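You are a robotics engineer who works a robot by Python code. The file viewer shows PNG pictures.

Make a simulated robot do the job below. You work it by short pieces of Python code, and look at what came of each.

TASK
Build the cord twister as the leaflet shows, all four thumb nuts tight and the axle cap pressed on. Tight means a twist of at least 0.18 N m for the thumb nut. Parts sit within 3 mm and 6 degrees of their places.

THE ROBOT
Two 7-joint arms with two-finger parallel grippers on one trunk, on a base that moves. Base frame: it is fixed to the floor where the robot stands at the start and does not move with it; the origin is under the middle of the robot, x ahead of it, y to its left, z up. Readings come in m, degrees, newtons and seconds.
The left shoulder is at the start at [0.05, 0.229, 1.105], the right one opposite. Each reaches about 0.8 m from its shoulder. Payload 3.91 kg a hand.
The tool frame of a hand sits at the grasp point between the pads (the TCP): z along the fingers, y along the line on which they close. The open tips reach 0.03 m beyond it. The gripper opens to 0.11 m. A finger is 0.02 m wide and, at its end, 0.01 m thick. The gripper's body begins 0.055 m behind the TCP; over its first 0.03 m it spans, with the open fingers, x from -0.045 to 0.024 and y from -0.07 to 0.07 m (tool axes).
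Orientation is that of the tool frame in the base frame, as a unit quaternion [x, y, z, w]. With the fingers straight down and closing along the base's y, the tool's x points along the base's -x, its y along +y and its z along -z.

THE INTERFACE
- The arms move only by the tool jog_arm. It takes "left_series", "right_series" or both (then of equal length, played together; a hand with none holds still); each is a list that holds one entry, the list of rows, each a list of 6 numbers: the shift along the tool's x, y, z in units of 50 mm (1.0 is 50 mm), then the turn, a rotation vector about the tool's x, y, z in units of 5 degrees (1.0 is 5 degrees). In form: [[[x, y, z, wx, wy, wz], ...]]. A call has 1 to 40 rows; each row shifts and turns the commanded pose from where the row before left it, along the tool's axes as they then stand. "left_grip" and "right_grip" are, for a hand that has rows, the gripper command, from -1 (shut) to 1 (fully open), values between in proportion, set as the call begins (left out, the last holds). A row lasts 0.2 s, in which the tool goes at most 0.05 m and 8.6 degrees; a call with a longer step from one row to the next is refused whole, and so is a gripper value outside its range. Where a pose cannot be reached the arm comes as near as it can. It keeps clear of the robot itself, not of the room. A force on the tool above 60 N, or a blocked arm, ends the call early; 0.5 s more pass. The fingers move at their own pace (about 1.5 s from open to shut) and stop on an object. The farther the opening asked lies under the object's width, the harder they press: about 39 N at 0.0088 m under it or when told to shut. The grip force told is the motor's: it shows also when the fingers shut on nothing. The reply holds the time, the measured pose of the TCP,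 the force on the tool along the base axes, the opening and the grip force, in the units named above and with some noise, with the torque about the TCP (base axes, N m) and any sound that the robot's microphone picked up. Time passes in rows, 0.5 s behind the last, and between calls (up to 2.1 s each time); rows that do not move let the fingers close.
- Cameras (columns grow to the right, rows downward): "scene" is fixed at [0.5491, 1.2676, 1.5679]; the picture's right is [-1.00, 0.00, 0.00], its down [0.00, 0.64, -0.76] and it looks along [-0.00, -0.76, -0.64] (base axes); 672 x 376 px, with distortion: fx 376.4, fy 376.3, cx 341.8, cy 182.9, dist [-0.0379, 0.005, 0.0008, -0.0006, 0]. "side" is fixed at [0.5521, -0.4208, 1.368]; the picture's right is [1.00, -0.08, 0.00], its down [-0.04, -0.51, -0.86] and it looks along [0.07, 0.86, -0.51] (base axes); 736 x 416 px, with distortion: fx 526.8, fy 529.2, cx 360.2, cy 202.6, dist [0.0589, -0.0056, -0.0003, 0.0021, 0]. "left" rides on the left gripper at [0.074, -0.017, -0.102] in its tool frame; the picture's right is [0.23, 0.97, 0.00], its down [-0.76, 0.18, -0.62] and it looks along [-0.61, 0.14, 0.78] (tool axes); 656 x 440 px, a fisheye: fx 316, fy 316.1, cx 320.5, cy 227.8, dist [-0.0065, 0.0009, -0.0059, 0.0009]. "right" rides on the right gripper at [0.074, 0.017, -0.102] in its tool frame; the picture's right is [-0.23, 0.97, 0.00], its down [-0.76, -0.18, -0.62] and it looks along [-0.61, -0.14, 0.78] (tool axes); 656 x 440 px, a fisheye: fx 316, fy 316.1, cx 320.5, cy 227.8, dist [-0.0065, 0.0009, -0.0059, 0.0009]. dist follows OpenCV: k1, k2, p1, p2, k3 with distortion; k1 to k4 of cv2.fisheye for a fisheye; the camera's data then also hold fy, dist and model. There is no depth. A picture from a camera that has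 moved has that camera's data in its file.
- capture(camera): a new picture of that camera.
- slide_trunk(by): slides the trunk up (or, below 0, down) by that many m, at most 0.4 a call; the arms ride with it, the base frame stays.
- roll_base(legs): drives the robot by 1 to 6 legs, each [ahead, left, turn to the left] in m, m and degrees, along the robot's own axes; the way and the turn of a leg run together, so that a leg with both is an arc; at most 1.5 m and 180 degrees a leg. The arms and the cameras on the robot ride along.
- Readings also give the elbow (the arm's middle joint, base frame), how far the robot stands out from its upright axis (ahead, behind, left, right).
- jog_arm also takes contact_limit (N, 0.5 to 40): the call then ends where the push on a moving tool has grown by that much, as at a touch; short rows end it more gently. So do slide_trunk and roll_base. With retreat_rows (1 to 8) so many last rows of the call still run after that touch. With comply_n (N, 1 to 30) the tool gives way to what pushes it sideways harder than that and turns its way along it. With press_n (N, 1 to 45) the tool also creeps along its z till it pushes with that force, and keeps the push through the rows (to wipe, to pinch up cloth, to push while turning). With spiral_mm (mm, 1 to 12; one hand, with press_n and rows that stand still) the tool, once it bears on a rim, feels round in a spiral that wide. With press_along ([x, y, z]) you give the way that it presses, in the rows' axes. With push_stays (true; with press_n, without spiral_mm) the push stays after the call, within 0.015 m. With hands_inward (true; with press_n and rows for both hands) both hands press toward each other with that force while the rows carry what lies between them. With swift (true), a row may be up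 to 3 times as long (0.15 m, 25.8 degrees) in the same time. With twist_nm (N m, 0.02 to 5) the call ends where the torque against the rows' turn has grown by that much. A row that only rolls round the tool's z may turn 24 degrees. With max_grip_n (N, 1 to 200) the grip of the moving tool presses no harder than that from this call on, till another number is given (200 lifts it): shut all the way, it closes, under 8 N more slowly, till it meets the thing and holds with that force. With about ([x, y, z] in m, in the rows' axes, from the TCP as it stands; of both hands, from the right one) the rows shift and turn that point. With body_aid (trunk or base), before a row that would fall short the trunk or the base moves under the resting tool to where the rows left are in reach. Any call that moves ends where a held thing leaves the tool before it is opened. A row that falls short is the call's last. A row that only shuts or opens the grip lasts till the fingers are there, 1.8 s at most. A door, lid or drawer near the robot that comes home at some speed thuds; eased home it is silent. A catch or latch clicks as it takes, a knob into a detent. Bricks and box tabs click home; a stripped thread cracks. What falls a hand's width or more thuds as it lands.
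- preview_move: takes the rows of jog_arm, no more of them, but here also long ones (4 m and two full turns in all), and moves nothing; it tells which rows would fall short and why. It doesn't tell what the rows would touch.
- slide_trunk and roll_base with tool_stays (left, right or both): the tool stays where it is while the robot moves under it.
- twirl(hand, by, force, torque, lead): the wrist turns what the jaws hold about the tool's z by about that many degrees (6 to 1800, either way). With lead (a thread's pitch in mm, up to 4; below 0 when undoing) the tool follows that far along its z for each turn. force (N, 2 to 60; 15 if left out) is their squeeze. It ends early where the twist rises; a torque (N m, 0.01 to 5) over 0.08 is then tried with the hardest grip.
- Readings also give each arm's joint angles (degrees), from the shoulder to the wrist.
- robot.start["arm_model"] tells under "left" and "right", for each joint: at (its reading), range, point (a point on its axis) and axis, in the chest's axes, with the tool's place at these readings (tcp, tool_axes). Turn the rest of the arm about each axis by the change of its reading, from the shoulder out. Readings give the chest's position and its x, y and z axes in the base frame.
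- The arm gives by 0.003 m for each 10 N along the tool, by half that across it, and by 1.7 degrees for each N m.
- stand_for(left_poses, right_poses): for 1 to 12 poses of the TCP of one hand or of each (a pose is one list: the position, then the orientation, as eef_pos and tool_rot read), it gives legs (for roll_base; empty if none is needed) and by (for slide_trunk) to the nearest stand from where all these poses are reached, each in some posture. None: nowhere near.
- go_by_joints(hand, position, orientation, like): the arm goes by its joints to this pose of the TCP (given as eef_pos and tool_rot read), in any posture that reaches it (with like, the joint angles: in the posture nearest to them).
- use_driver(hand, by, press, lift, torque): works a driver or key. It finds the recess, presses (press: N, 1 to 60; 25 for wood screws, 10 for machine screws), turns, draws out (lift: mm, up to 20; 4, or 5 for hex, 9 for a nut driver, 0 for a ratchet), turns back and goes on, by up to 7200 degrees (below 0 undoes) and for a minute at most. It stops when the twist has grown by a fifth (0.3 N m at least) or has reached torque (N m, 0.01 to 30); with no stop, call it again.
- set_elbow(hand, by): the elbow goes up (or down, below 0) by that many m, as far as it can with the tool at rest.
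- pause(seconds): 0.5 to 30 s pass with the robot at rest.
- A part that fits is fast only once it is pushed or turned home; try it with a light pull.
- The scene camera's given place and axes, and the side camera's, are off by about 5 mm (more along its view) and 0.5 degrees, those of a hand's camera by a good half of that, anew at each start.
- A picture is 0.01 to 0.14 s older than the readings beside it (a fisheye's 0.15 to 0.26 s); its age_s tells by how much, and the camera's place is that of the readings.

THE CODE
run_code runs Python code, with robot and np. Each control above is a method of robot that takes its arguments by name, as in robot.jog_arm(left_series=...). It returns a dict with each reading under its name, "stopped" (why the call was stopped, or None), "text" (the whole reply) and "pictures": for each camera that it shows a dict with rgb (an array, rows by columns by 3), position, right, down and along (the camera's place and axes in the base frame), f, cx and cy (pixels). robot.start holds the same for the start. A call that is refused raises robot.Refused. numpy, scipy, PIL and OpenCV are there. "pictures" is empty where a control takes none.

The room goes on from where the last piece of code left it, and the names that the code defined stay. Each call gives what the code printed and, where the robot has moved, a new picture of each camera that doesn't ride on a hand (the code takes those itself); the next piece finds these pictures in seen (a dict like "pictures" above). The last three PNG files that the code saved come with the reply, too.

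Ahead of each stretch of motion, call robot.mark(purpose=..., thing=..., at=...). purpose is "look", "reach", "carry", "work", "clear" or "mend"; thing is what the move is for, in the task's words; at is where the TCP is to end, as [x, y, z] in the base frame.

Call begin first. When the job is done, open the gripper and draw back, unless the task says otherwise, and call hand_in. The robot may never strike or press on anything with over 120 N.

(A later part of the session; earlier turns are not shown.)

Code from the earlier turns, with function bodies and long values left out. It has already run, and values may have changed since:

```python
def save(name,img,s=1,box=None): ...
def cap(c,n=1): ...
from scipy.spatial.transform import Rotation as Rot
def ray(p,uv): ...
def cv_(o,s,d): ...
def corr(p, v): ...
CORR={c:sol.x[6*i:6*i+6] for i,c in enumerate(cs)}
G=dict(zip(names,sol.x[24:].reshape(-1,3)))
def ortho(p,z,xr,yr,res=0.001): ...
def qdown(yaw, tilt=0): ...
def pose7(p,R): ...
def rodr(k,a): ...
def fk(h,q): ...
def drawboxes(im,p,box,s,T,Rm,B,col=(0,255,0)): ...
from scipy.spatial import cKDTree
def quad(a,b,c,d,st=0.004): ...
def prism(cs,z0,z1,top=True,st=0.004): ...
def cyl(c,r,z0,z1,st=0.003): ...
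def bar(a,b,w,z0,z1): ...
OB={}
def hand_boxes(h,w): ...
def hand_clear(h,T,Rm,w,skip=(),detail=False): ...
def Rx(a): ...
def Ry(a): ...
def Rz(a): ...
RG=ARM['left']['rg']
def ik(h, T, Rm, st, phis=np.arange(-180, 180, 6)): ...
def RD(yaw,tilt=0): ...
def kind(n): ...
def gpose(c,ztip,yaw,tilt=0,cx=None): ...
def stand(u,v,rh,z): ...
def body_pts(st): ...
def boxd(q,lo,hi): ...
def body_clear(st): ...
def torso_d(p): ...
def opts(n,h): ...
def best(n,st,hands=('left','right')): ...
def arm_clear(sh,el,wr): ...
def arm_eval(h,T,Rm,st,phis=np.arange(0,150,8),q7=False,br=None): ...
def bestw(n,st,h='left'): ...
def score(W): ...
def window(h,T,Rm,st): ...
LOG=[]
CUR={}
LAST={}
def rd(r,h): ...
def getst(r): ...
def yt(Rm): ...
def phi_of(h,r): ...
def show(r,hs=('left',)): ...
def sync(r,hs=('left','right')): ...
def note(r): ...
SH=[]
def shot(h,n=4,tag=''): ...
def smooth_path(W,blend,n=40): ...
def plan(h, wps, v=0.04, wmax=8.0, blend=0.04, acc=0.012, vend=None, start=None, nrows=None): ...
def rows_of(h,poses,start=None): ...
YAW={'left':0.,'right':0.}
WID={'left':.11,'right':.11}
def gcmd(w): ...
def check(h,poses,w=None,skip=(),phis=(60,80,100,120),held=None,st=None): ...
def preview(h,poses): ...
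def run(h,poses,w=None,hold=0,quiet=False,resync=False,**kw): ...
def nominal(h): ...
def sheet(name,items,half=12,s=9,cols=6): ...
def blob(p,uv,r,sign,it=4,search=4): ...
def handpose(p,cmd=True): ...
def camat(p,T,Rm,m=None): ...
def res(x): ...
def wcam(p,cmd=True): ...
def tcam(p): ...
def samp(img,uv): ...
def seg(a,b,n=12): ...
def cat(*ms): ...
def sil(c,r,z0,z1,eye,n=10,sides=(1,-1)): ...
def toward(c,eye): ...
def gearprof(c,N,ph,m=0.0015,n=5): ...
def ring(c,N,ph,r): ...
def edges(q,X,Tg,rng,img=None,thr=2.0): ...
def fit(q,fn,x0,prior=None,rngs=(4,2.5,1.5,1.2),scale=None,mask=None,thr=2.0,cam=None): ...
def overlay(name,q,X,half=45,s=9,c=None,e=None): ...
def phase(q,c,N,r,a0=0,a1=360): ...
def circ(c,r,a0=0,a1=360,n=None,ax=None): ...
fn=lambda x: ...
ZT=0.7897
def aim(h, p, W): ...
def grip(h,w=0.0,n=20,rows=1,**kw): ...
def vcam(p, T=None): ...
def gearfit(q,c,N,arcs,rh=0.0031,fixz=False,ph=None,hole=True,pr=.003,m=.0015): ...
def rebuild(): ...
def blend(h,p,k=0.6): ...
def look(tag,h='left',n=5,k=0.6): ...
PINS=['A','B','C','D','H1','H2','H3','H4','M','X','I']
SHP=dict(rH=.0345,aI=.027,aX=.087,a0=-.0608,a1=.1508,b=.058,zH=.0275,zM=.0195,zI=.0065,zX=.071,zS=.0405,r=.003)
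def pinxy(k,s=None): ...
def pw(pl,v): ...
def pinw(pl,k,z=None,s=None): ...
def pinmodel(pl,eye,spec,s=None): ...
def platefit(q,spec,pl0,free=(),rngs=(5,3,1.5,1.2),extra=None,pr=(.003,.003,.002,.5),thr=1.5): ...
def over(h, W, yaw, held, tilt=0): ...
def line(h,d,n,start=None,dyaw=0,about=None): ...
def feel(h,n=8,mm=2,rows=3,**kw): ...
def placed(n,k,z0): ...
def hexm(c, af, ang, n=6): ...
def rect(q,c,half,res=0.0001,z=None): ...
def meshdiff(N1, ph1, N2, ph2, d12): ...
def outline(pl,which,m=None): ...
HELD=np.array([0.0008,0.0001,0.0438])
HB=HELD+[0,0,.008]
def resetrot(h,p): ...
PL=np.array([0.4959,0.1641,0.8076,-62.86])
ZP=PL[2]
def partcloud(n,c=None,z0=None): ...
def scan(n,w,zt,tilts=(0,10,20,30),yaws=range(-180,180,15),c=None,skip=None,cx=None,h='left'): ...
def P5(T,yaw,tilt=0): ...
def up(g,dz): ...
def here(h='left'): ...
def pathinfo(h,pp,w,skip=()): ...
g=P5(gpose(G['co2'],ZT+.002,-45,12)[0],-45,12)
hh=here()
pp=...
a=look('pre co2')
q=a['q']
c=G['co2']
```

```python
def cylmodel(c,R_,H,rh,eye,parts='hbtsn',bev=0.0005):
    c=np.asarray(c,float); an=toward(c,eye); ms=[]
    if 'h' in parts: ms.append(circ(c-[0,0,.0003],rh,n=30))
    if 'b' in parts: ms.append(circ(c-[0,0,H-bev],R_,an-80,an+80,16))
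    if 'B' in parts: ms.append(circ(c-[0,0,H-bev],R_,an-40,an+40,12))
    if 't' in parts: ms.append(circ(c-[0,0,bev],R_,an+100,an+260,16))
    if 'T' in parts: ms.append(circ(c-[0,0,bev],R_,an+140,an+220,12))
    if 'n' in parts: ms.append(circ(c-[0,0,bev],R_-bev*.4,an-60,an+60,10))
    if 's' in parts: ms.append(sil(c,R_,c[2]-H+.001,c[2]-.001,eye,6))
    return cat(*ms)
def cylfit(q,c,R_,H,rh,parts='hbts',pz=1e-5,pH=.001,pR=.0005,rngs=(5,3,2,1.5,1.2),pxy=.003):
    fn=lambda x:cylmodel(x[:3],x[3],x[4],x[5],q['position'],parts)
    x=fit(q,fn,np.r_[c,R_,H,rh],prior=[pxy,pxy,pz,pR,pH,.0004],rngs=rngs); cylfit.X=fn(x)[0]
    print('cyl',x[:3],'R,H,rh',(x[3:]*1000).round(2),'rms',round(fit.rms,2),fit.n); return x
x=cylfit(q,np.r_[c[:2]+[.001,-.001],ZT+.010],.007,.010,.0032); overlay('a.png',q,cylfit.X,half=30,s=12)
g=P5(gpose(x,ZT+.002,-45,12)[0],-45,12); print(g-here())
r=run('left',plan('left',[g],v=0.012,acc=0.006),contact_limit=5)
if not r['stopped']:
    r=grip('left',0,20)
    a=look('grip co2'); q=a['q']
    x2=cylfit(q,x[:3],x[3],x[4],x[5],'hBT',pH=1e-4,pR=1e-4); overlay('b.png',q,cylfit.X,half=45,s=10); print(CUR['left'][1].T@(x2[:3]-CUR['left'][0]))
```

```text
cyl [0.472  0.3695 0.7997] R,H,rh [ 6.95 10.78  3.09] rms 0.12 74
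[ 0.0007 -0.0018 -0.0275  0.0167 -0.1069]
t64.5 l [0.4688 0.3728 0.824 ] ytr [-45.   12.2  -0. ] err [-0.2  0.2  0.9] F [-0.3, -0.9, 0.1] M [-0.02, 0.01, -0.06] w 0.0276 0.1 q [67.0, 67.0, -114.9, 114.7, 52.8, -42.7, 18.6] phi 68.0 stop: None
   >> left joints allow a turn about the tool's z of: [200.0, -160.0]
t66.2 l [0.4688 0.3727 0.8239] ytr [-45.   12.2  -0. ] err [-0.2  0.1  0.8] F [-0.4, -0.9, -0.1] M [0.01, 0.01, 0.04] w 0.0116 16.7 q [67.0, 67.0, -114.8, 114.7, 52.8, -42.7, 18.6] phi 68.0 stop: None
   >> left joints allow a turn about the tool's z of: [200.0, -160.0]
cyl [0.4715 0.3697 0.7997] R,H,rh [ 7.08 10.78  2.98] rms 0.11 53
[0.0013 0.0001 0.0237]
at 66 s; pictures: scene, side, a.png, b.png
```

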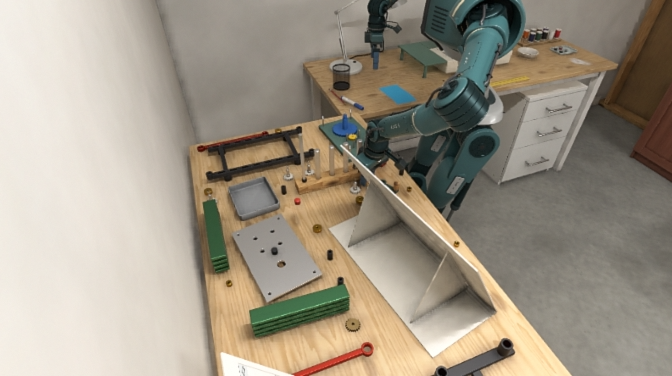

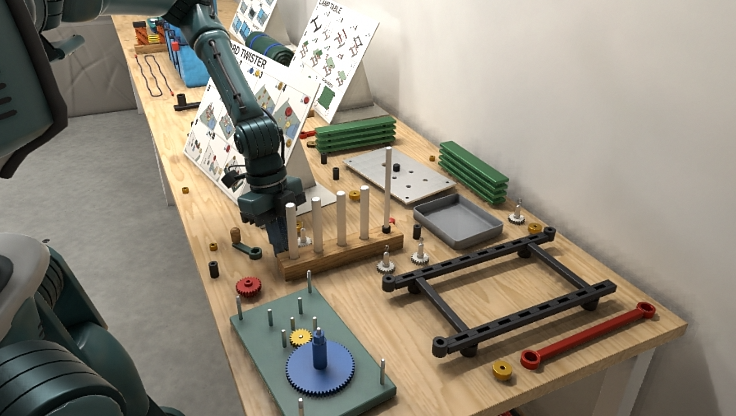

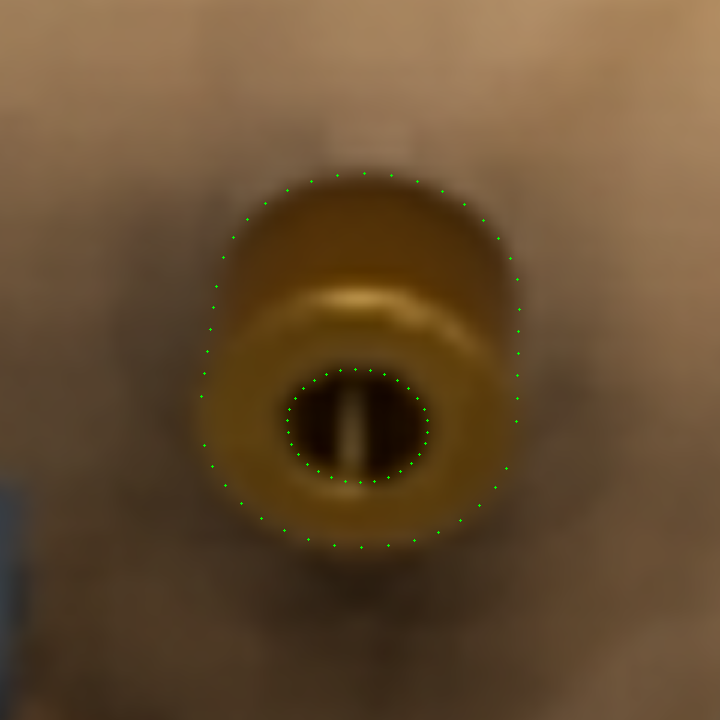

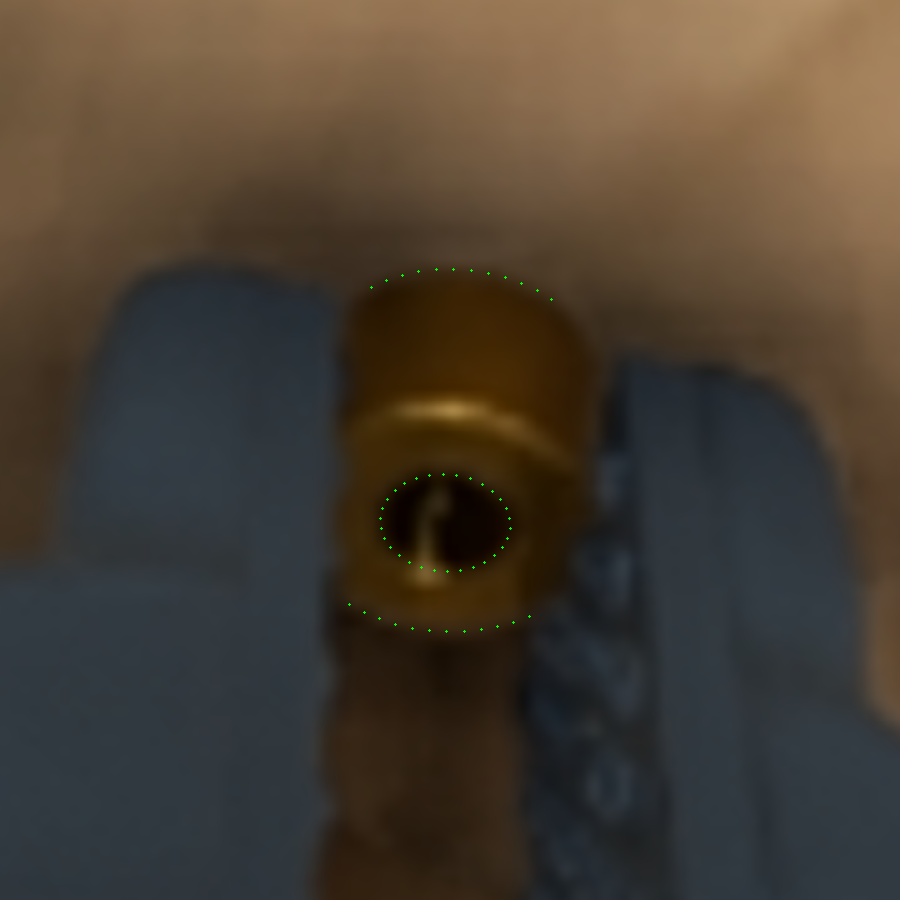

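```python
def setheld(h,top,H):
    global HELD,HB,HAX
    T,Rm=CUR[h]; HELD=Rm.T@(np.asarray(top[:3])-T); HAX=Rm.T@[0,0,1.]; HB=HELD-HAX*H
def heldcloud(R_,H):
    Rm=CUR['left'][1]; return cyl([0,0],R_,-H,0)@Rm+HELD
def autospec(q,pl,pins,occl=()):
    return pins
setheld('left',x2,.010); del OB['co2']; hh=here()
g=over('left',pinw(PL,'H2',0.035),-30,HB,12)
pp=plan('left',[hh+[-0.004,0.004,0.07,0,0],hh+[-0.004,0.0,0.17,0,0],(g[0],g[1]+0.02,0.99,-30,12),up(g,0.03),g],blend=[0.03,0.05,0.05,0.015],vend=0.006)
check('left',pp,held=heldcloud(.007,.01)); pathinfo('left',pp,.012)
robot.mark(purpose='carry',thing='brass collar',at=(g[:3]-[0,0,.035]).tolist())
r=run('left',pp,hold=3)
a=look('over H2'); q=a['q']; save('a.png',a['rgb'],2)
X=np.vstack([np.vstack([circ(pinw(PL,k),.0028,n=12)[0],circ(pinw(PL,k,0),.003,n=12)[0]]) for k in PINS])
overlay('b.png',q,X,half=(150,130),s=4.5,c=(300,160))
```

```text
rows 16 hand [(0.0084, 'pinH2', 15), (0.0105, 'rod1', 0), (0.0117, 'pinH2', 14)] arm {60: 0.071, 80: 0.071, 100: 0.071, 120: 0.071}
  held [25 27 35 39 37 33 35 41 68 91 69 50 31 18  9  6]
[(0.0105, 'rod1'), (0.0118, 'rod1'), (0.0265, 'g1'), (0.0304, 'rod1'), (0.0293, 'rod1'), (0.0348, 'rod1'), (0.0371, 'rod1'), (0.0383, 'rod1'), (0.0603, 'rod1'), (0.0822, 'rod1'), (0.0833, 'rod1'), (0.0475, 'pinB'), (0.0339, 'pinH2'), (0.0202, 'pinH2'), (0.0117, 'pinH2'), (0.0085, 'pinH2')]
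t70.1 l [0.5033 0.1993 0.8774] ytr [-30.1  12.2   0.3] err [-0.   0.6  1.3] F [1.5, -1.7, 0.9] M [-0.06, -0.05, 0.0] w 0.0113 18.2 q [71.8, 37.8, -108.5, 116.0, 51.6, -64.7, 59.5] phi 86.0 stop: None
   >> left joints allow a turn about the tool's z of: [260.0, -180.0]
at 70 s; pictures: scene, side, a.png, b.png
```

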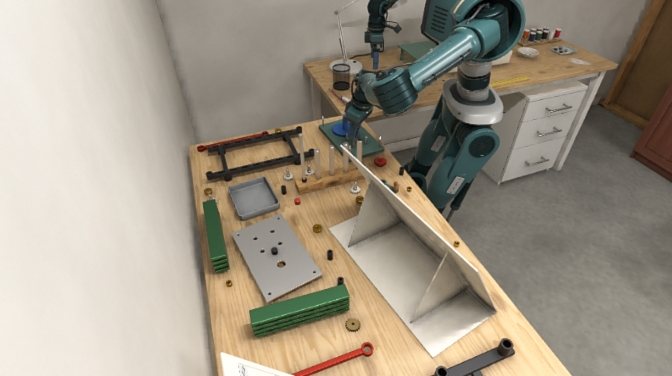

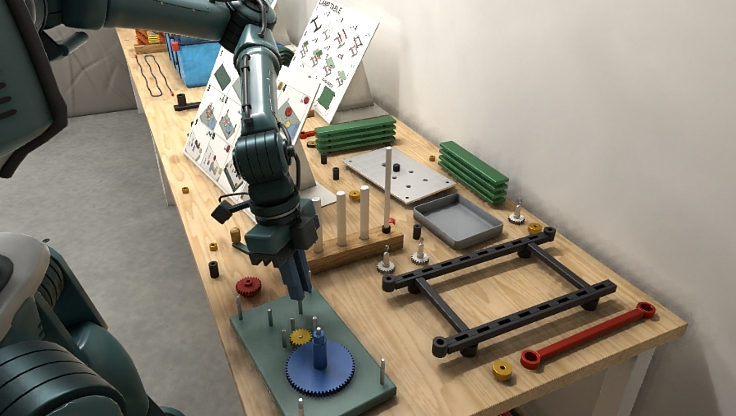

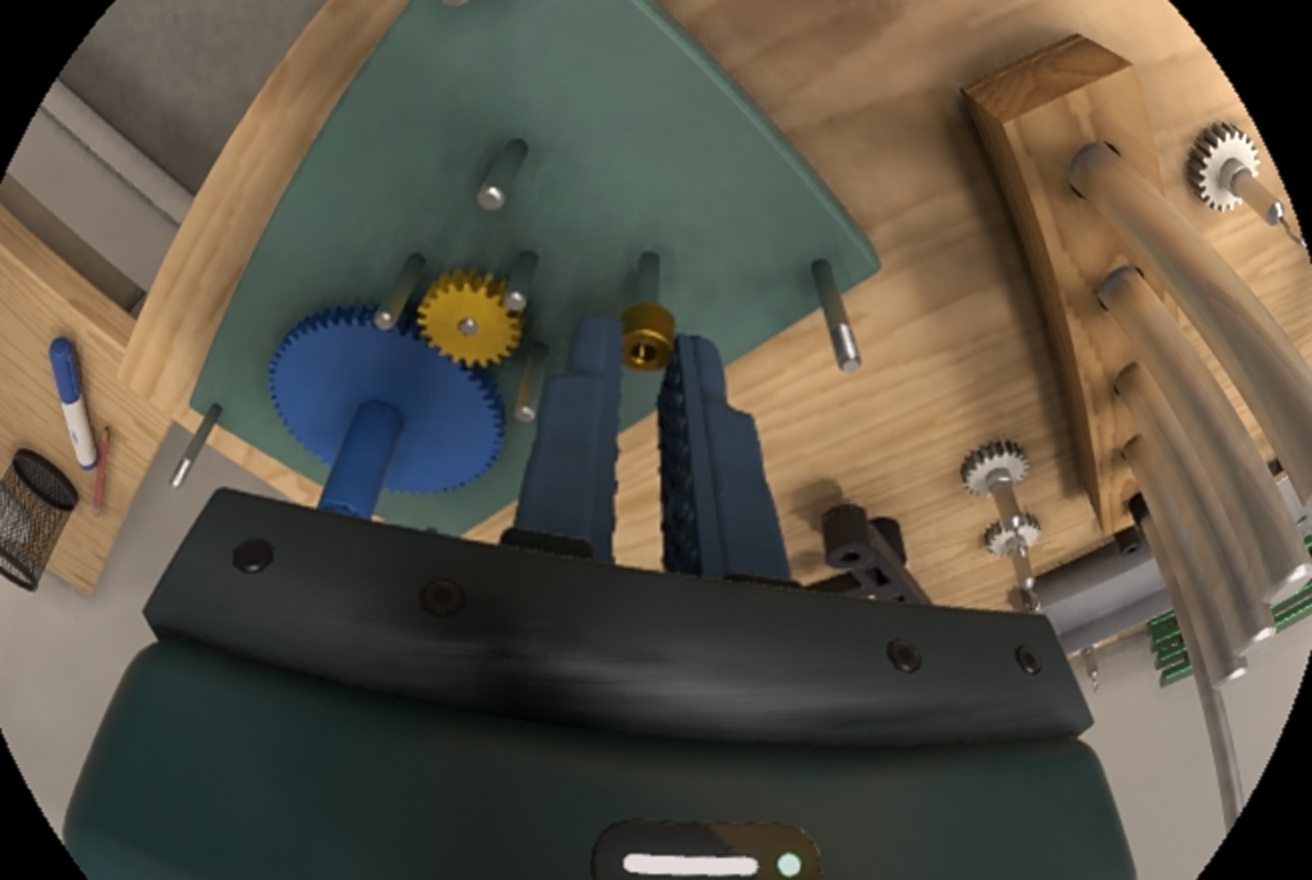

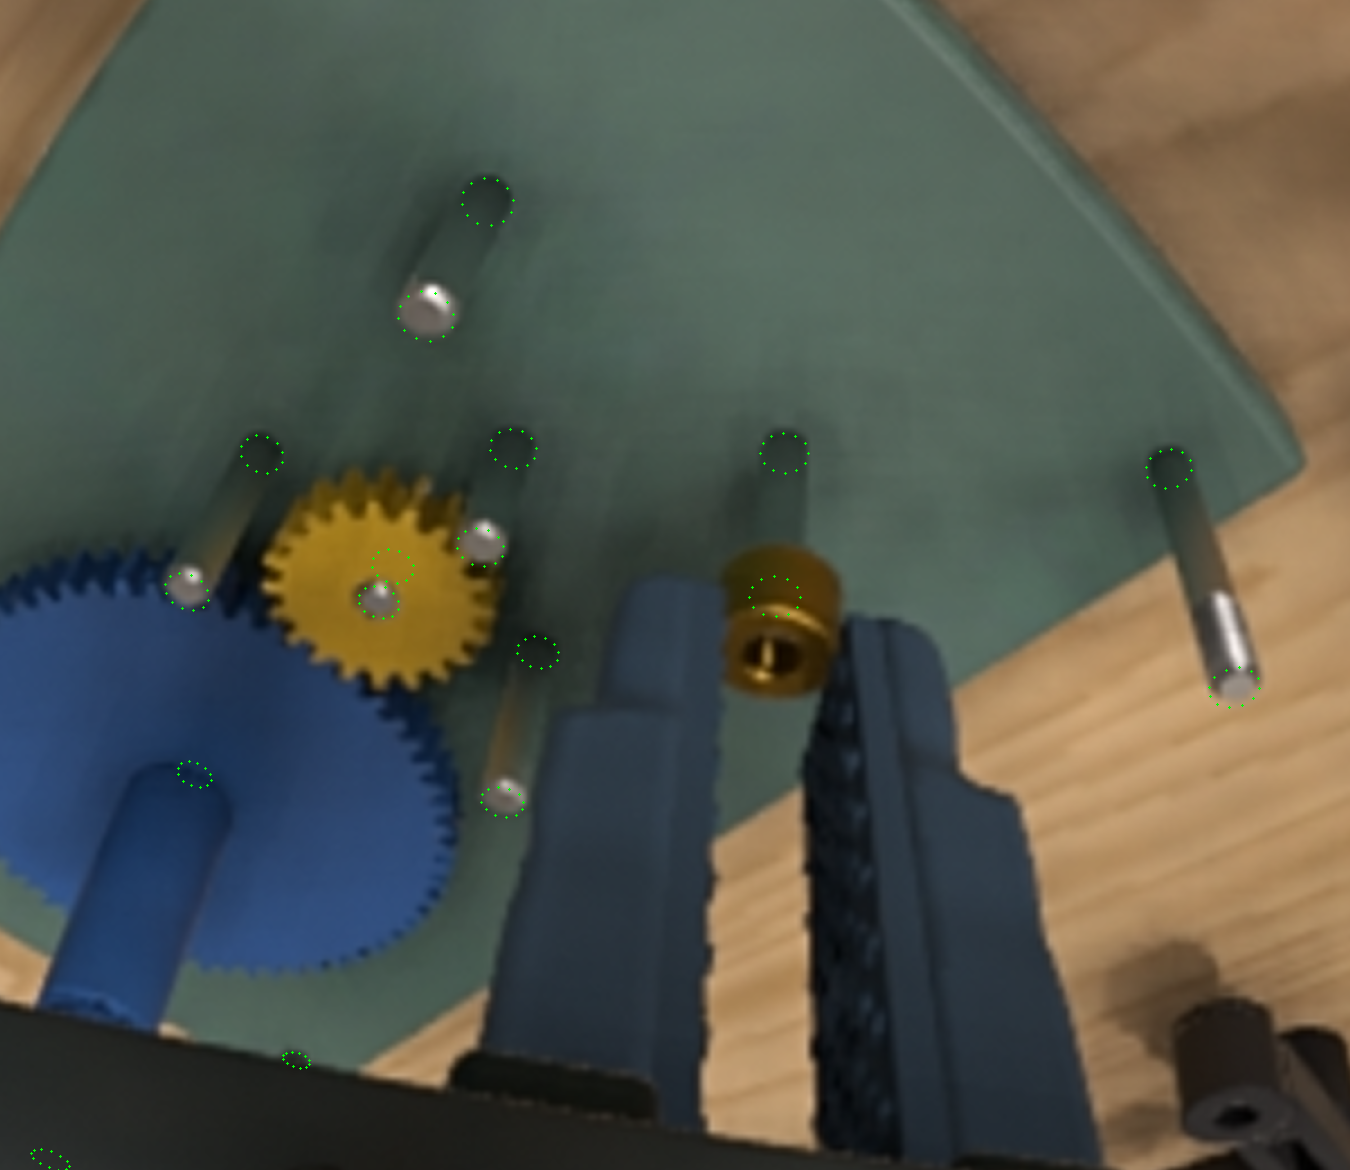

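```python
byt={p['tag']:p for p in SH}
for tag,spec in [('in I2',dict(H1='tbs',H2='tbs',H4='tbs',M='tbs',B='tbs',D='tbs')),('on X',dict(H1='tbs',H2='tbs',H4='tbs',H3='ts',M='tbs',A='tbs',B='tbs',D='tbs')),('over H2',dict(H1='tbs',H2='b',H4='tbs',H3='tb',M='tbs',B='tbs',D='tbs'))]:
    platefit(byt[tag]['q'],spec,PL,free=('zH','zM','zS','r'),rngs=(3,2,1.5,1.2,1.2))
SHP.update(zH=.0293,zM=.0212,zS=.0420,r=.00285)
x=platefit(q,spec,PL,rngs=(3,2,1.5,1.2,1.2)); T,Rm=CUR['left']
x2=cylfit(q,T+Rm@HELD,.007,.0107,.0031,'hBT',pH=1e-4,pR=1e-4); print(Rm.T@(x2[:3]-T),HELD)
print('to pin',(pinw(x,'H2',.031)-x2[:3]+[0,0,.01])*1000)
overlay('b.png',q,np.vstack([platefit.X,cylfit.X]),half=(150,80),s=4.8,c=(300,140))
```

```text
plate [0.4959 0.1643 0.8085] -62.82 {'zH': np.float64(29.29), 'zM': np.float64(21.13), 'zS': np.float64(39.83), 'r': np.float64(2.9)} sd [0.03 0.02 0.08] 0.02 rms 0.2 202
plate [0.4959 0.1641 0.808 ] -62.86 {'zH': np.float64(29.23), 'zM': np.float64(21.12), 'zS': np.float64(42.01), 'r': np.float64(2.85)} sd [0.02 0.04 0.08] 0.01 rms 0.2 274
plate [0.4954 0.1643 0.8075] -62.85 {'zH': np.float64(29.16), 'zM': np.float64(21.21), 'zS': np.float64(41.66), 'r': np.float64(2.92)} sd [0.04 0.03 0.1 ] 0.03 rms 0.17 194
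plate [0.4954 0.1643 0.8075] -62.84 {} sd [0.04 0.03 0.06] 0.02 rms 0.18 190
cyl [0.5056 0.1983 0.8527] R,H,rh [ 7.01 10.72  2.49] rms 0.26 27
[0.0029 0.0007 0.0234] [0.0013 0.0001 0.0237]
to pin [ 0.3392 -1.1141 -4.2821]
at 70 s; pictures: b.png
```

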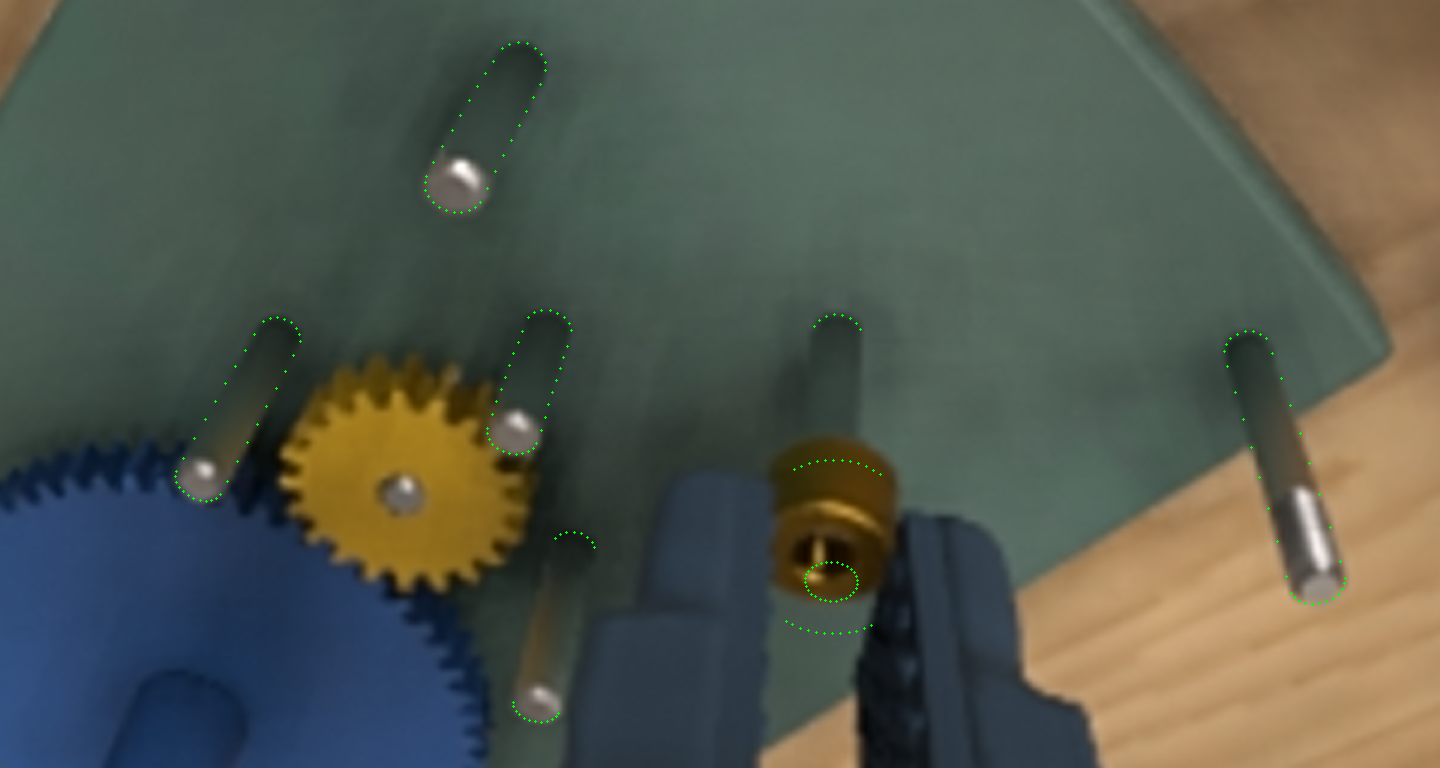

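```python
def fixed(c,n=6): return corr(cap(c,n),CORR[c])
uvh=np.array([300-150+822/4.8,140-80+555/4.8]); d=ray(q,uvh); o=q['position']; dist=np.linalg.norm(T+Rm@HELD-o)
for dd in (-0.003,0,0.003,0.006,0.009):
    c=o+d*(dist+dd); x2=cylfit(q,c,.007,.0107,.0031,'hbTn',pH=1e-3,pR=5e-4,rngs=(2,1.5,1.2)); print(dd,Rm.T@(x2[:3]-T),(pinw(x,'H2',.0303)-x2[:3]+[0,0,.01])*1000)
Dn=fixed('side')
g0=byt['grip co2']
save('a.png',np.hstack([overlay(None,g0['q'],np.zeros((1,3)),half=32,s=11,c=(323,175)),overlay(None,q,np.zeros((1,3)),half=32,s=11,c=(323,175))]))
overlay('b.png',Dn,np.array([pinw(x,'H2',.0303),pinw(x,'H2',0),T+Rm@[.01,-.016,.03],T+Rm@[-.01,-.016,.03]]),half=25,s=20)
```

```text
cyl [0.5022 0.1987 0.8526] R,H,rh [ 6.26 10.63  2.76] rms 0.23 67
-0.003 [ 0.006  -0.0006  0.0229] [ 3.7385 -1.5862 -4.8132]
cyl [0.504  0.1981 0.8503] R,H,rh [ 6.39 10.84  2.82] rms 0.23 67
0 [ 0.0046 -0.0003  0.0255] [ 1.9079 -0.9342 -2.533 ]
cyl [0.5059 0.1974 0.848 ] R,H,rh [ 6.52 11.04  2.87] rms 0.23 67
0.003 [0.0032 0.     0.0281] [ 0.0803 -0.2801 -0.2527]
cyl [0.5077 0.1968 0.8457] R,H,rh [ 6.65 11.25  2.93] rms 0.23 67
0.006 [0.0018 0.0004 0.0308] [-1.7508  0.3735  2.0275]
cyl [0.5095 0.1961 0.8434] R,H,rh [ 6.78 11.45  2.98] rms 0.24 67
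0.009 [0.0004 0.0007 0.0334] [-3.5781  1.027   4.3078]
at 70 s; pictures: a.png, b.png
```

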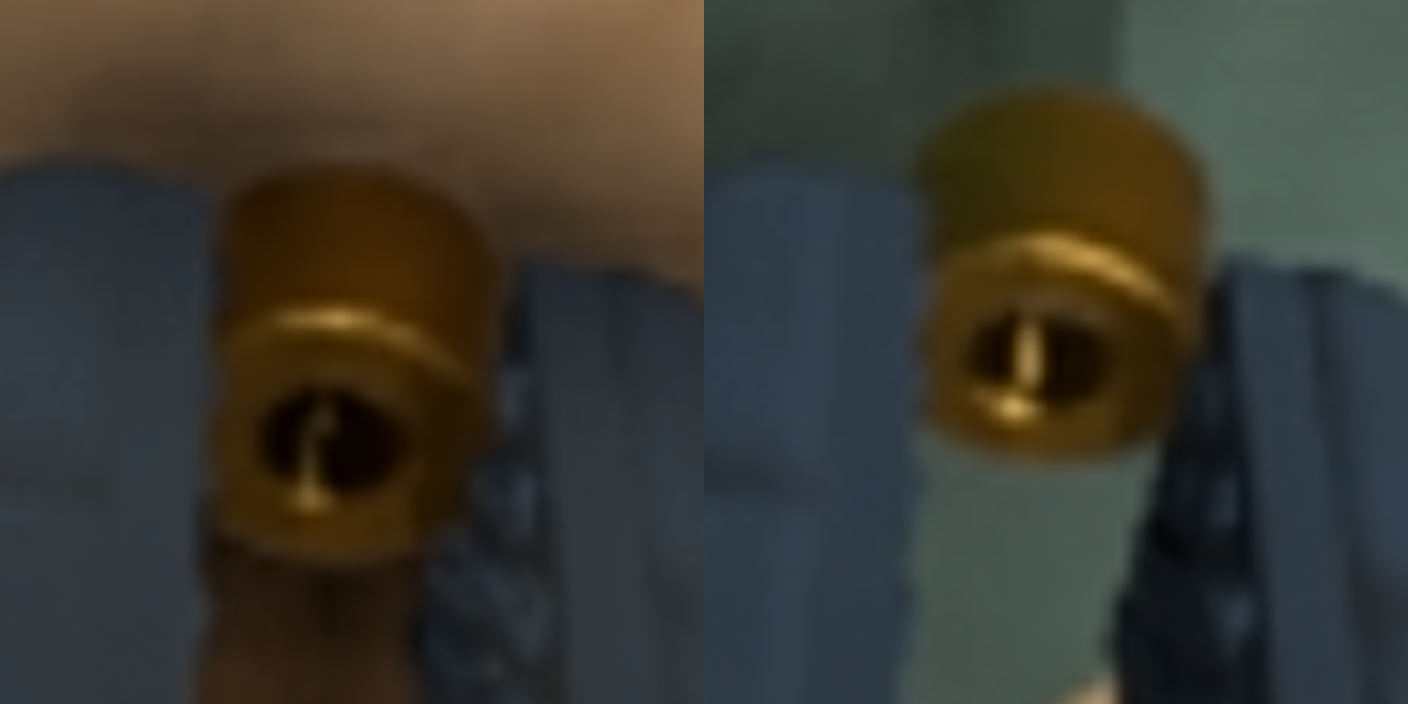

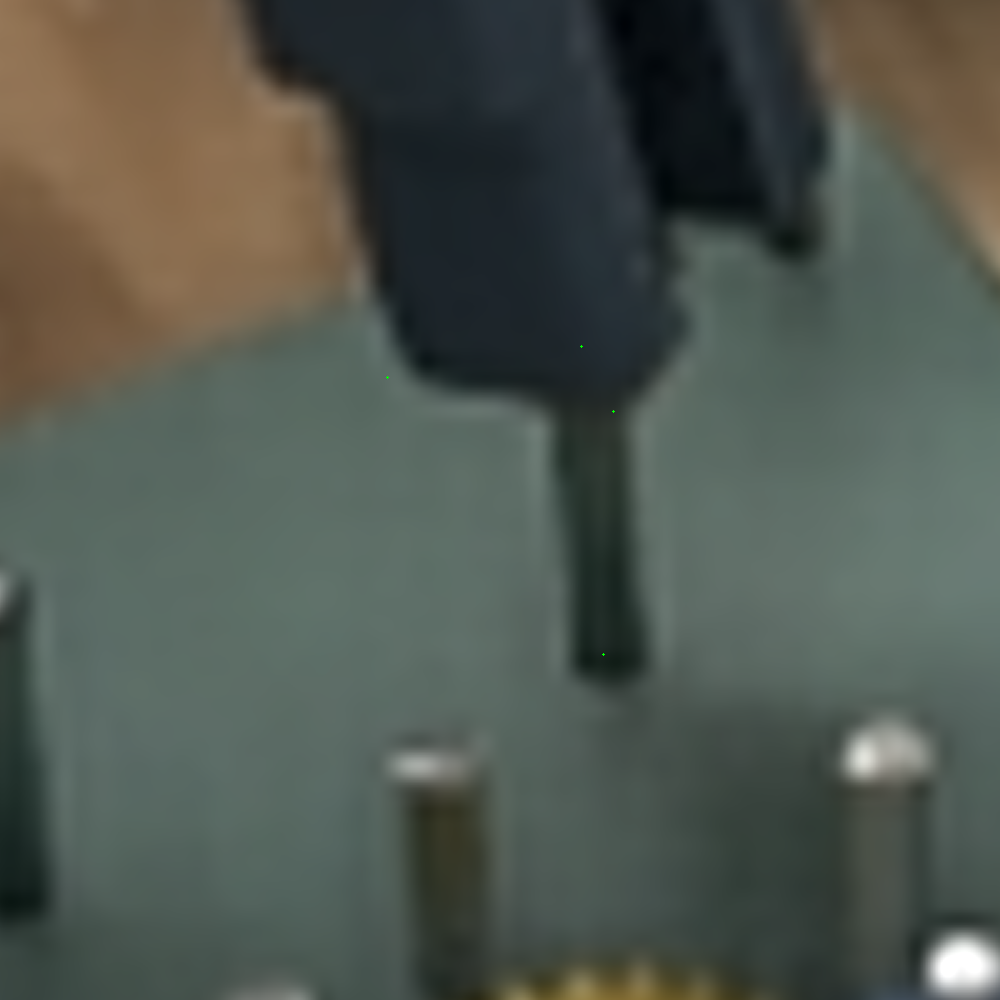

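```python
robot.mark(purpose='carry',thing='brass collar',at=(T-[0,0,.03]).tolist())
z0=CUR['left'][0][2]
r=run('left',line('left',[0.0001,-0.0003,-0.033],8),contact_limit=5); print('went',CUR['left'][0][2]-z0)
a=look('in H2'); q=a['q']; T,Rm=CUR['left']
overlay('a.png',q,np.vstack([circ(pinw(PL,'H2'),.003)[0],circ(pinw(PL,'H2',0.01),.007)[0]]),half=50,s=9,c=(323,175))
```

```text
t72.4 l [0.5036 0.1991 0.846 ] ytr [-30.   11.9   0.3] err [0.1 0.7 2.8] F [-0.7, 0.8, 0.9] M [-0.02, 0.03, 0.02] w 0.0114 18.3 q [69.3, 36.2, -110.5, 112.2, 48.8, -61.7, 59.8] phi 85.0 stop: stopped in row 8 (left hand): the force on the tool changed by as much as was asked; the commanded pose now lies on the row's line, as far along as the tool got
   >> left joints allow a turn about the tool's z of: [260.0, -180.0]
   >> stopped in row 8 (left hand): the force on the tool changed by as much as was asked; the commanded pose now lies on the row's line, as far along as the tool got
went -0.030205052605309035
at 72 s; pictures: scene, side, a.png
```

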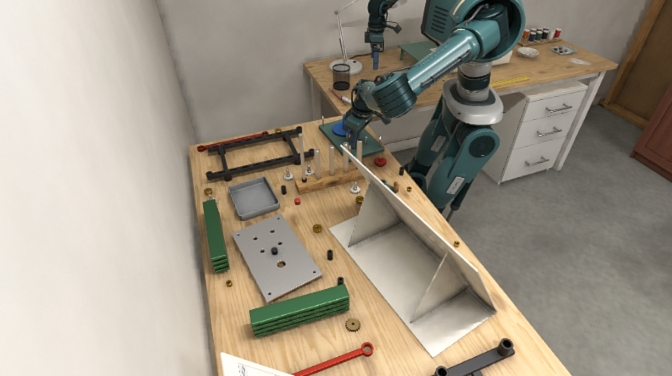

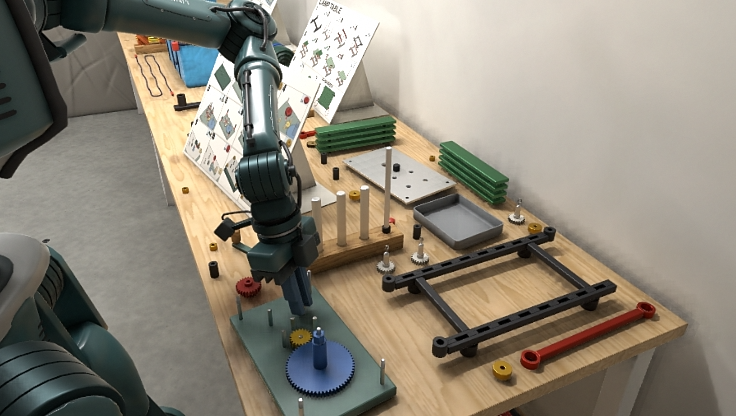

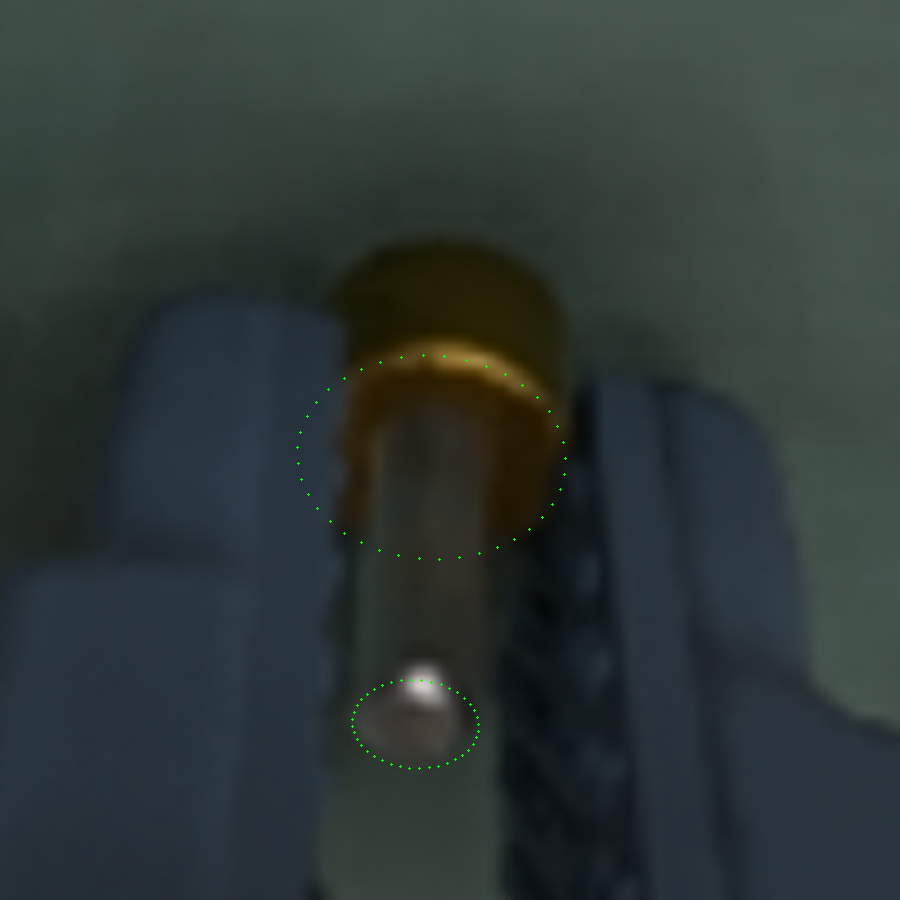

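```python
placed('co2','H2',0)
def emul(h,poses,q0,st,W=np.ones(7),sub=3):
    q=np.array(q0,float); Rb=Rz(np.radians(st[2])); o=np.array([st[0],st[1],st[3]]); out=[]
    for p in poses:
        Tt=Rb.T@(p[0]-o); Rt=Rb.T@p[1]
        for it in range(8):
            T,Rm,pts,axs=fk(h,q); e=np.r_[Tt-T,Rot.from_matrix(Rt@Rm.T).as_rotvec()]
            if it>2 and np.linalg.norm(e)<1e-4: break
            J=np.vstack([np.cross(axs,T-pts).T,axs.T]); w=W.copy()
            for k in range(3):
                dq=np.degrees(w*(J.T@np.linalg.solve((J*w)@J.T+1e-6*np.eye(6),e*(0.4 if it<2 else 1))))
                lim=((q+dq<RG[:,0]+3)&(dq<0))|((q+dq>RG[:,1]-3)&(dq>0))
                if not lim.any(): break
                w[lim]=1e-4
            q=q+np.clip(dq,-15,15)
        T,Rm,pts,axs=fk(h,q); out.append((q.copy(),pts@Rb.T+o,np.linalg.norm(Tt-T)))
    return out
LL=[l for l in LOG if l['clock']>11]
for A,B in zip(LL[:-1],LL[1:]):
    Ta,Ra=rd(A,'left'); Tb,Rb_=rd(B,'left')
    if np.linalg.norm(Ta-Tb)<0.07: continue
    ya,yb=yt(Ra),yt(Rb_); mid=[] if abs(Ta[1]-Tb[1])<.16 else [P5(np.r_[Ta[:2],1.0],*ya[:2]),P5(np.r_[Tb[:2],1.0],*yb[:2])]
    ps=plan('left',mid+[P5(Tb,*yb[:2])],start=(Ta,Ra)); o=emul('left',ps,A['left_joint angles'],getst(B)); print(o[-1][0].round(0),B['left_joint angles'])
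```

```text
[  74.   36. -106.   85.   78.  -63.   44.] [73.2, 36.0, -105.5, 84.2, 77.9, -63.9, 43.7]
[  74.   23. -106.  102.   70.  -72.   67.] [74.5, 22.1, -107.3, 102.3, 70.2, -71.3, 67.8]
[  76.   61. -103.   90.   82.  -65.   53.] [75.8, 60.9, -102.2, 90.3, 82.3, -65.6, 52.8]
[  79.   13. -100.   96.   78.  -79.   86.] [80.3, 13.3, -101.9, 95.6, 78.8, -77.1, 86.1]
[  73.   11. -107.   88.   72.  -70.   86.] [70.3, 11.8, -103.8, 87.8, 70.3, -72.2, 84.8]
[  69.   71. -113.  119.   55.  -46.   16.] [70.6, 70.2, -114.6, 118.8, 55.7, -45.8, 16.6]
[  72.   38. -109.  116.   52.  -64.   60.] [71.8, 37.8, -108.5, 116.0, 51.6, -64.7, 59.5]
at 72 s; pictures: none, as the robot has not moved
```

```python
def check(h,poses,w=None,skip=(),held=None,st=None,q0=None,verbose=False):
    st=getst(LAST) if st is None else st; w=WID[h] if w is None else w
    o=emul(h,poses,LAST[h+'_joint angles'] if q0 is None else q0,st)
    hc=[hand_clear(h,p[0],p[1],w,skip,True)[0]+(i,) for i,p in enumerate(poses)]
    ac=np.array([arm_clear(k[1][1],k[1][3],k[1][5])[0] for k in o]); Q=np.array([k[0] for k in o]); mg=np.minimum(Q-RG[:,0],RG[:,1]-Q)
    i,j=np.unravel_index(np.argmin(mg),mg.shape); best_={}
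    for v,n,i_ in sorted(hc): best_.setdefault(n,(int(round(v*1000)),i_))
    print('rows',len(poses),'hand',list(best_.items())[:4],'arm %d mm @%d'%(ac.min()*1000,ac.argmin()),'joint %d margin %.0f @%d'%(j+1,mg.min(),i),'short %.1f'%(max(k[2] for k in o)*1000),'maxstep %.0f'%np.abs(np.diff(np.vstack([LAST[h+'_joint angles'] if q0 is None else q0,Q]),axis=0)).max(),'end q',Q[-1].round(0))
    if held is not None:
        tr_=cKDTree(np.vstack([v for k,v in OB.items() if k not in skip])); print('  held',np.array([tr_.query(held@p[1].T+p[0])[0].min()*1000 for p in poses]).round().astype(int))
    if verbose: print(np.c_[Q.round(0),(ac*1000).round(0)])
    return Q[-1]
def end(pp): return (pp[-1][0],pp[-1][1])
robot.mark(purpose='clear',thing='brass collar',at=(CUR['left'][0]+[0,0,.06]).tolist())
r=grip('left',0.025,None)
hh=here(); g=P5(gpose(G['co1'],ZT+.001,5,0)[0],5,0)
pp=plan('left',[up(hh,0.075),(0.41,0.27,0.925,-10,5),up(g,0.09),up(g,0.028)],blend=[0.035,0.08,0.04],vend=0.008)
q1=check('left',pp,skip=('co1','co2','pinH2'))
gH=P5(pinw(PL,'H4',0.07),27,0)
p2=plan('left',[g],start=end(pp))+plan('left',[up(g,.11),up(gH,0.05),gH],start=(g[:3],RD(5)),blend=0.05); q2=check('left',p2,skip=('co1',),q0=q1)
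g3=P5(gpose(G['co3'],ZT+.001,30,0)[0],30,0)
p3=plan('left',[up(gH,.05),(0.33,0.36,0.93,28,0),up(g3,0.10),g3],start=end(p2),blend=0.06); q3=check('left',p3,skip=('co1','co3'),q0=q2,verbose=True)
p4=plan('left',[up(g3,0.10),(0.33,0.36,0.93,28,0),up(gH,.05),gH],start=end(p3),blend=0.06); q4=check('left',p4,skip=('co1','co3'),q0=q3)
```

```text
t72.9 l [0.5037 0.1991 0.846 ] ytr [-30.   11.9   0.3] err [ 0.3  0.3 -0.4] F [0.4, 0.3, -0.1] M [0.01, 0.01, -0.01] w 0.0253 0.0 q [69.3, 36.2, -110.5, 112.2, 48.8, -61.7, 59.9] phi 85.0 stop: None
   >> left joints allow a turn about the tool's z of: [260.0, -180.0]
rows 14 hand [('pinM', (8, 0)), ('crank', (26, 12)), ('pinB', (28, 2)), ('rod1', (52, 5))] arm 92 mm @0 joint 4 margin 1 @8 short 0.0 maxstep 9 end q [  67.   80. -123.  134.   41.  -57.   76.]
rows 18 hand [('pinH4', (14, 17)), ('crank', (25, 2)), ('blue', (61, 14)), ('rod1', (82, 12))] arm 106 mm @17 joint 4 margin -1 @8 short 0.1 maxstep 11 end q [  71.   22. -105.  106.   67.  -74.  117.]
rows 20 hand [('pinH4', (20, 0)), ('leaflet', (57, 19)), ('blue', (62, 2)), ('wall', (547, 3))] arm 105 mm @3 joint 4 margin -5 @9 short 0.1 maxstep 13 end q [  81.  114. -138.  109.   69.  -36.   34.]
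[[  72.   22. -105.  107.   67.  -75.  117.  108.]
 [  74.   23. -104.  109.   69.  -77.  118.  109.]
 [  76.   27. -103.  115.   70.  -78.  119.  107.]
 [  76.   33. -104.  123.   68.  -78.  120.  106.]
 [  76.   40. -106.  130.   65.  -78.  121.  109.]
 [  76.   48. -109.  136.   62.  -77.  120.  116.]
 [  76.   56. -111.  141.   58.  -76.  118.  130.]
 [  78.   65. -118.  145.   55.  -73.  114.  153.]
 [  81.   76. -124.  148.   51.  -71.  108.  186.]
 [  82.   88. -127.  149.   49.  -69.   97.  205.]
 [  81.  101. -126.  148.   51.  -66.   83.  211.]
 [  80.  111. -124.  145.   54.  -64.   70.  202.]
 [  78.  118. -121.  141.   59.  -60.   59.  193.]
 [  76.  123. -118.  136.   64.  -57.   48.  184.]
 [  75.  126. -117.  131.   70.  -55.   38.  176.]
 [  74.  127. -118.  124.   74.  -51.   30.  162.]
 [  76.  123. -125.  117.   73.  -46.   29.  142.]
 [  78.  118. -132.  113.   71.  -41.   31.  127.]
 [  80.  115. -136.  110.   70.  -37.   33.  118.]
 [  81.  114. -138.  109.   69.  -36.   34.  115.]]
rows 20 hand [('pinH4', (14, 19)), ('leaflet', (57, 0)), ('blue', (62, 16)), ('wall', (547, 15))] arm 118 mm @0 joint 4 margin -5 @9 short 0.1 maxstep 14 end q [  77.   20. -111.  106.   70.  -69.  119.]
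at 73 s; pictures: scene, side
```

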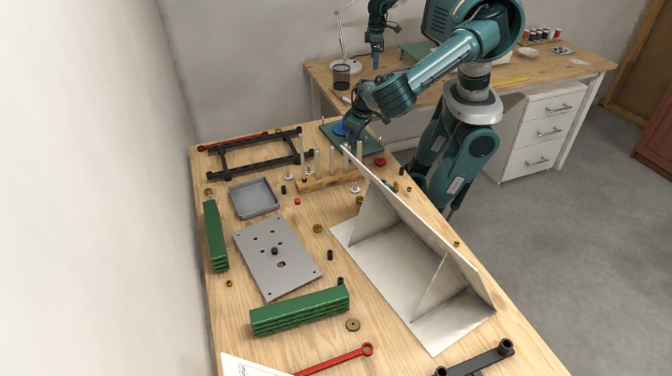

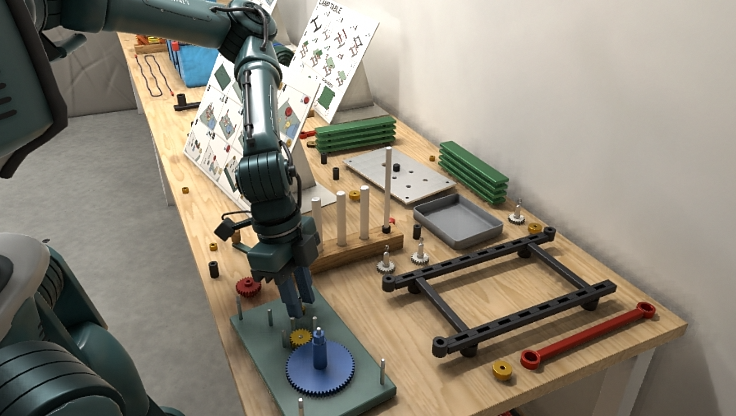

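```python
pp=plan('left',[up(hh,0.055),(0.40,0.285,0.895,-10,5),up(g,0.055),up(g,0.028)],blend=[0.025,0.08,0.025],vend=0.008)
q1=check('left',pp,skip=('co1','co2','pinH2'))
robot.mark(purpose='reach',thing='brass collar',at=g[:3].tolist())
r=run('left',pp,hold=3)
a=look('pre co1'); q=a['q']
x=cylfit(q,np.r_[G['co1'][:2],ZT+.010],.007,.0105,.0031); overlay('a.png',q,cylfit.X,half=30,s=12); save('b.png',a['rgb'],1.5)
```

```text
rows 13 hand [('pinM', (8, 0)), ('crank', (24, 9)), ('pinB', (25, 2)), ('sp1', (40, 7))] arm 92 mm @0 joint 4 margin 5 @8 short 0.0 maxstep 8 end q [  63.   80. -120.  134.   42.  -57.   75.]
t76.2 l [0.3411 0.4008 0.8504] ytr [ 4.8 -0.1  0. ] err [0.5 1.  1.7] F [-0.5, -0.1, 0.2] M [0.02, 0.03, 0.02] w 0.0253 0.0 q [61.3, 80.8, -117.0, 133.8, 42.4, -57.4, 73.8] phi 64.0 stop: None
   >> left joints allow a turn about the tool's z of: [250.0, -100.0]
cyl [0.341  0.3998 0.7997] R,H,rh [ 6.88 10.55  3.17] rms 0.08 72
at 76 s; pictures: scene, side, a.png, b.png
```

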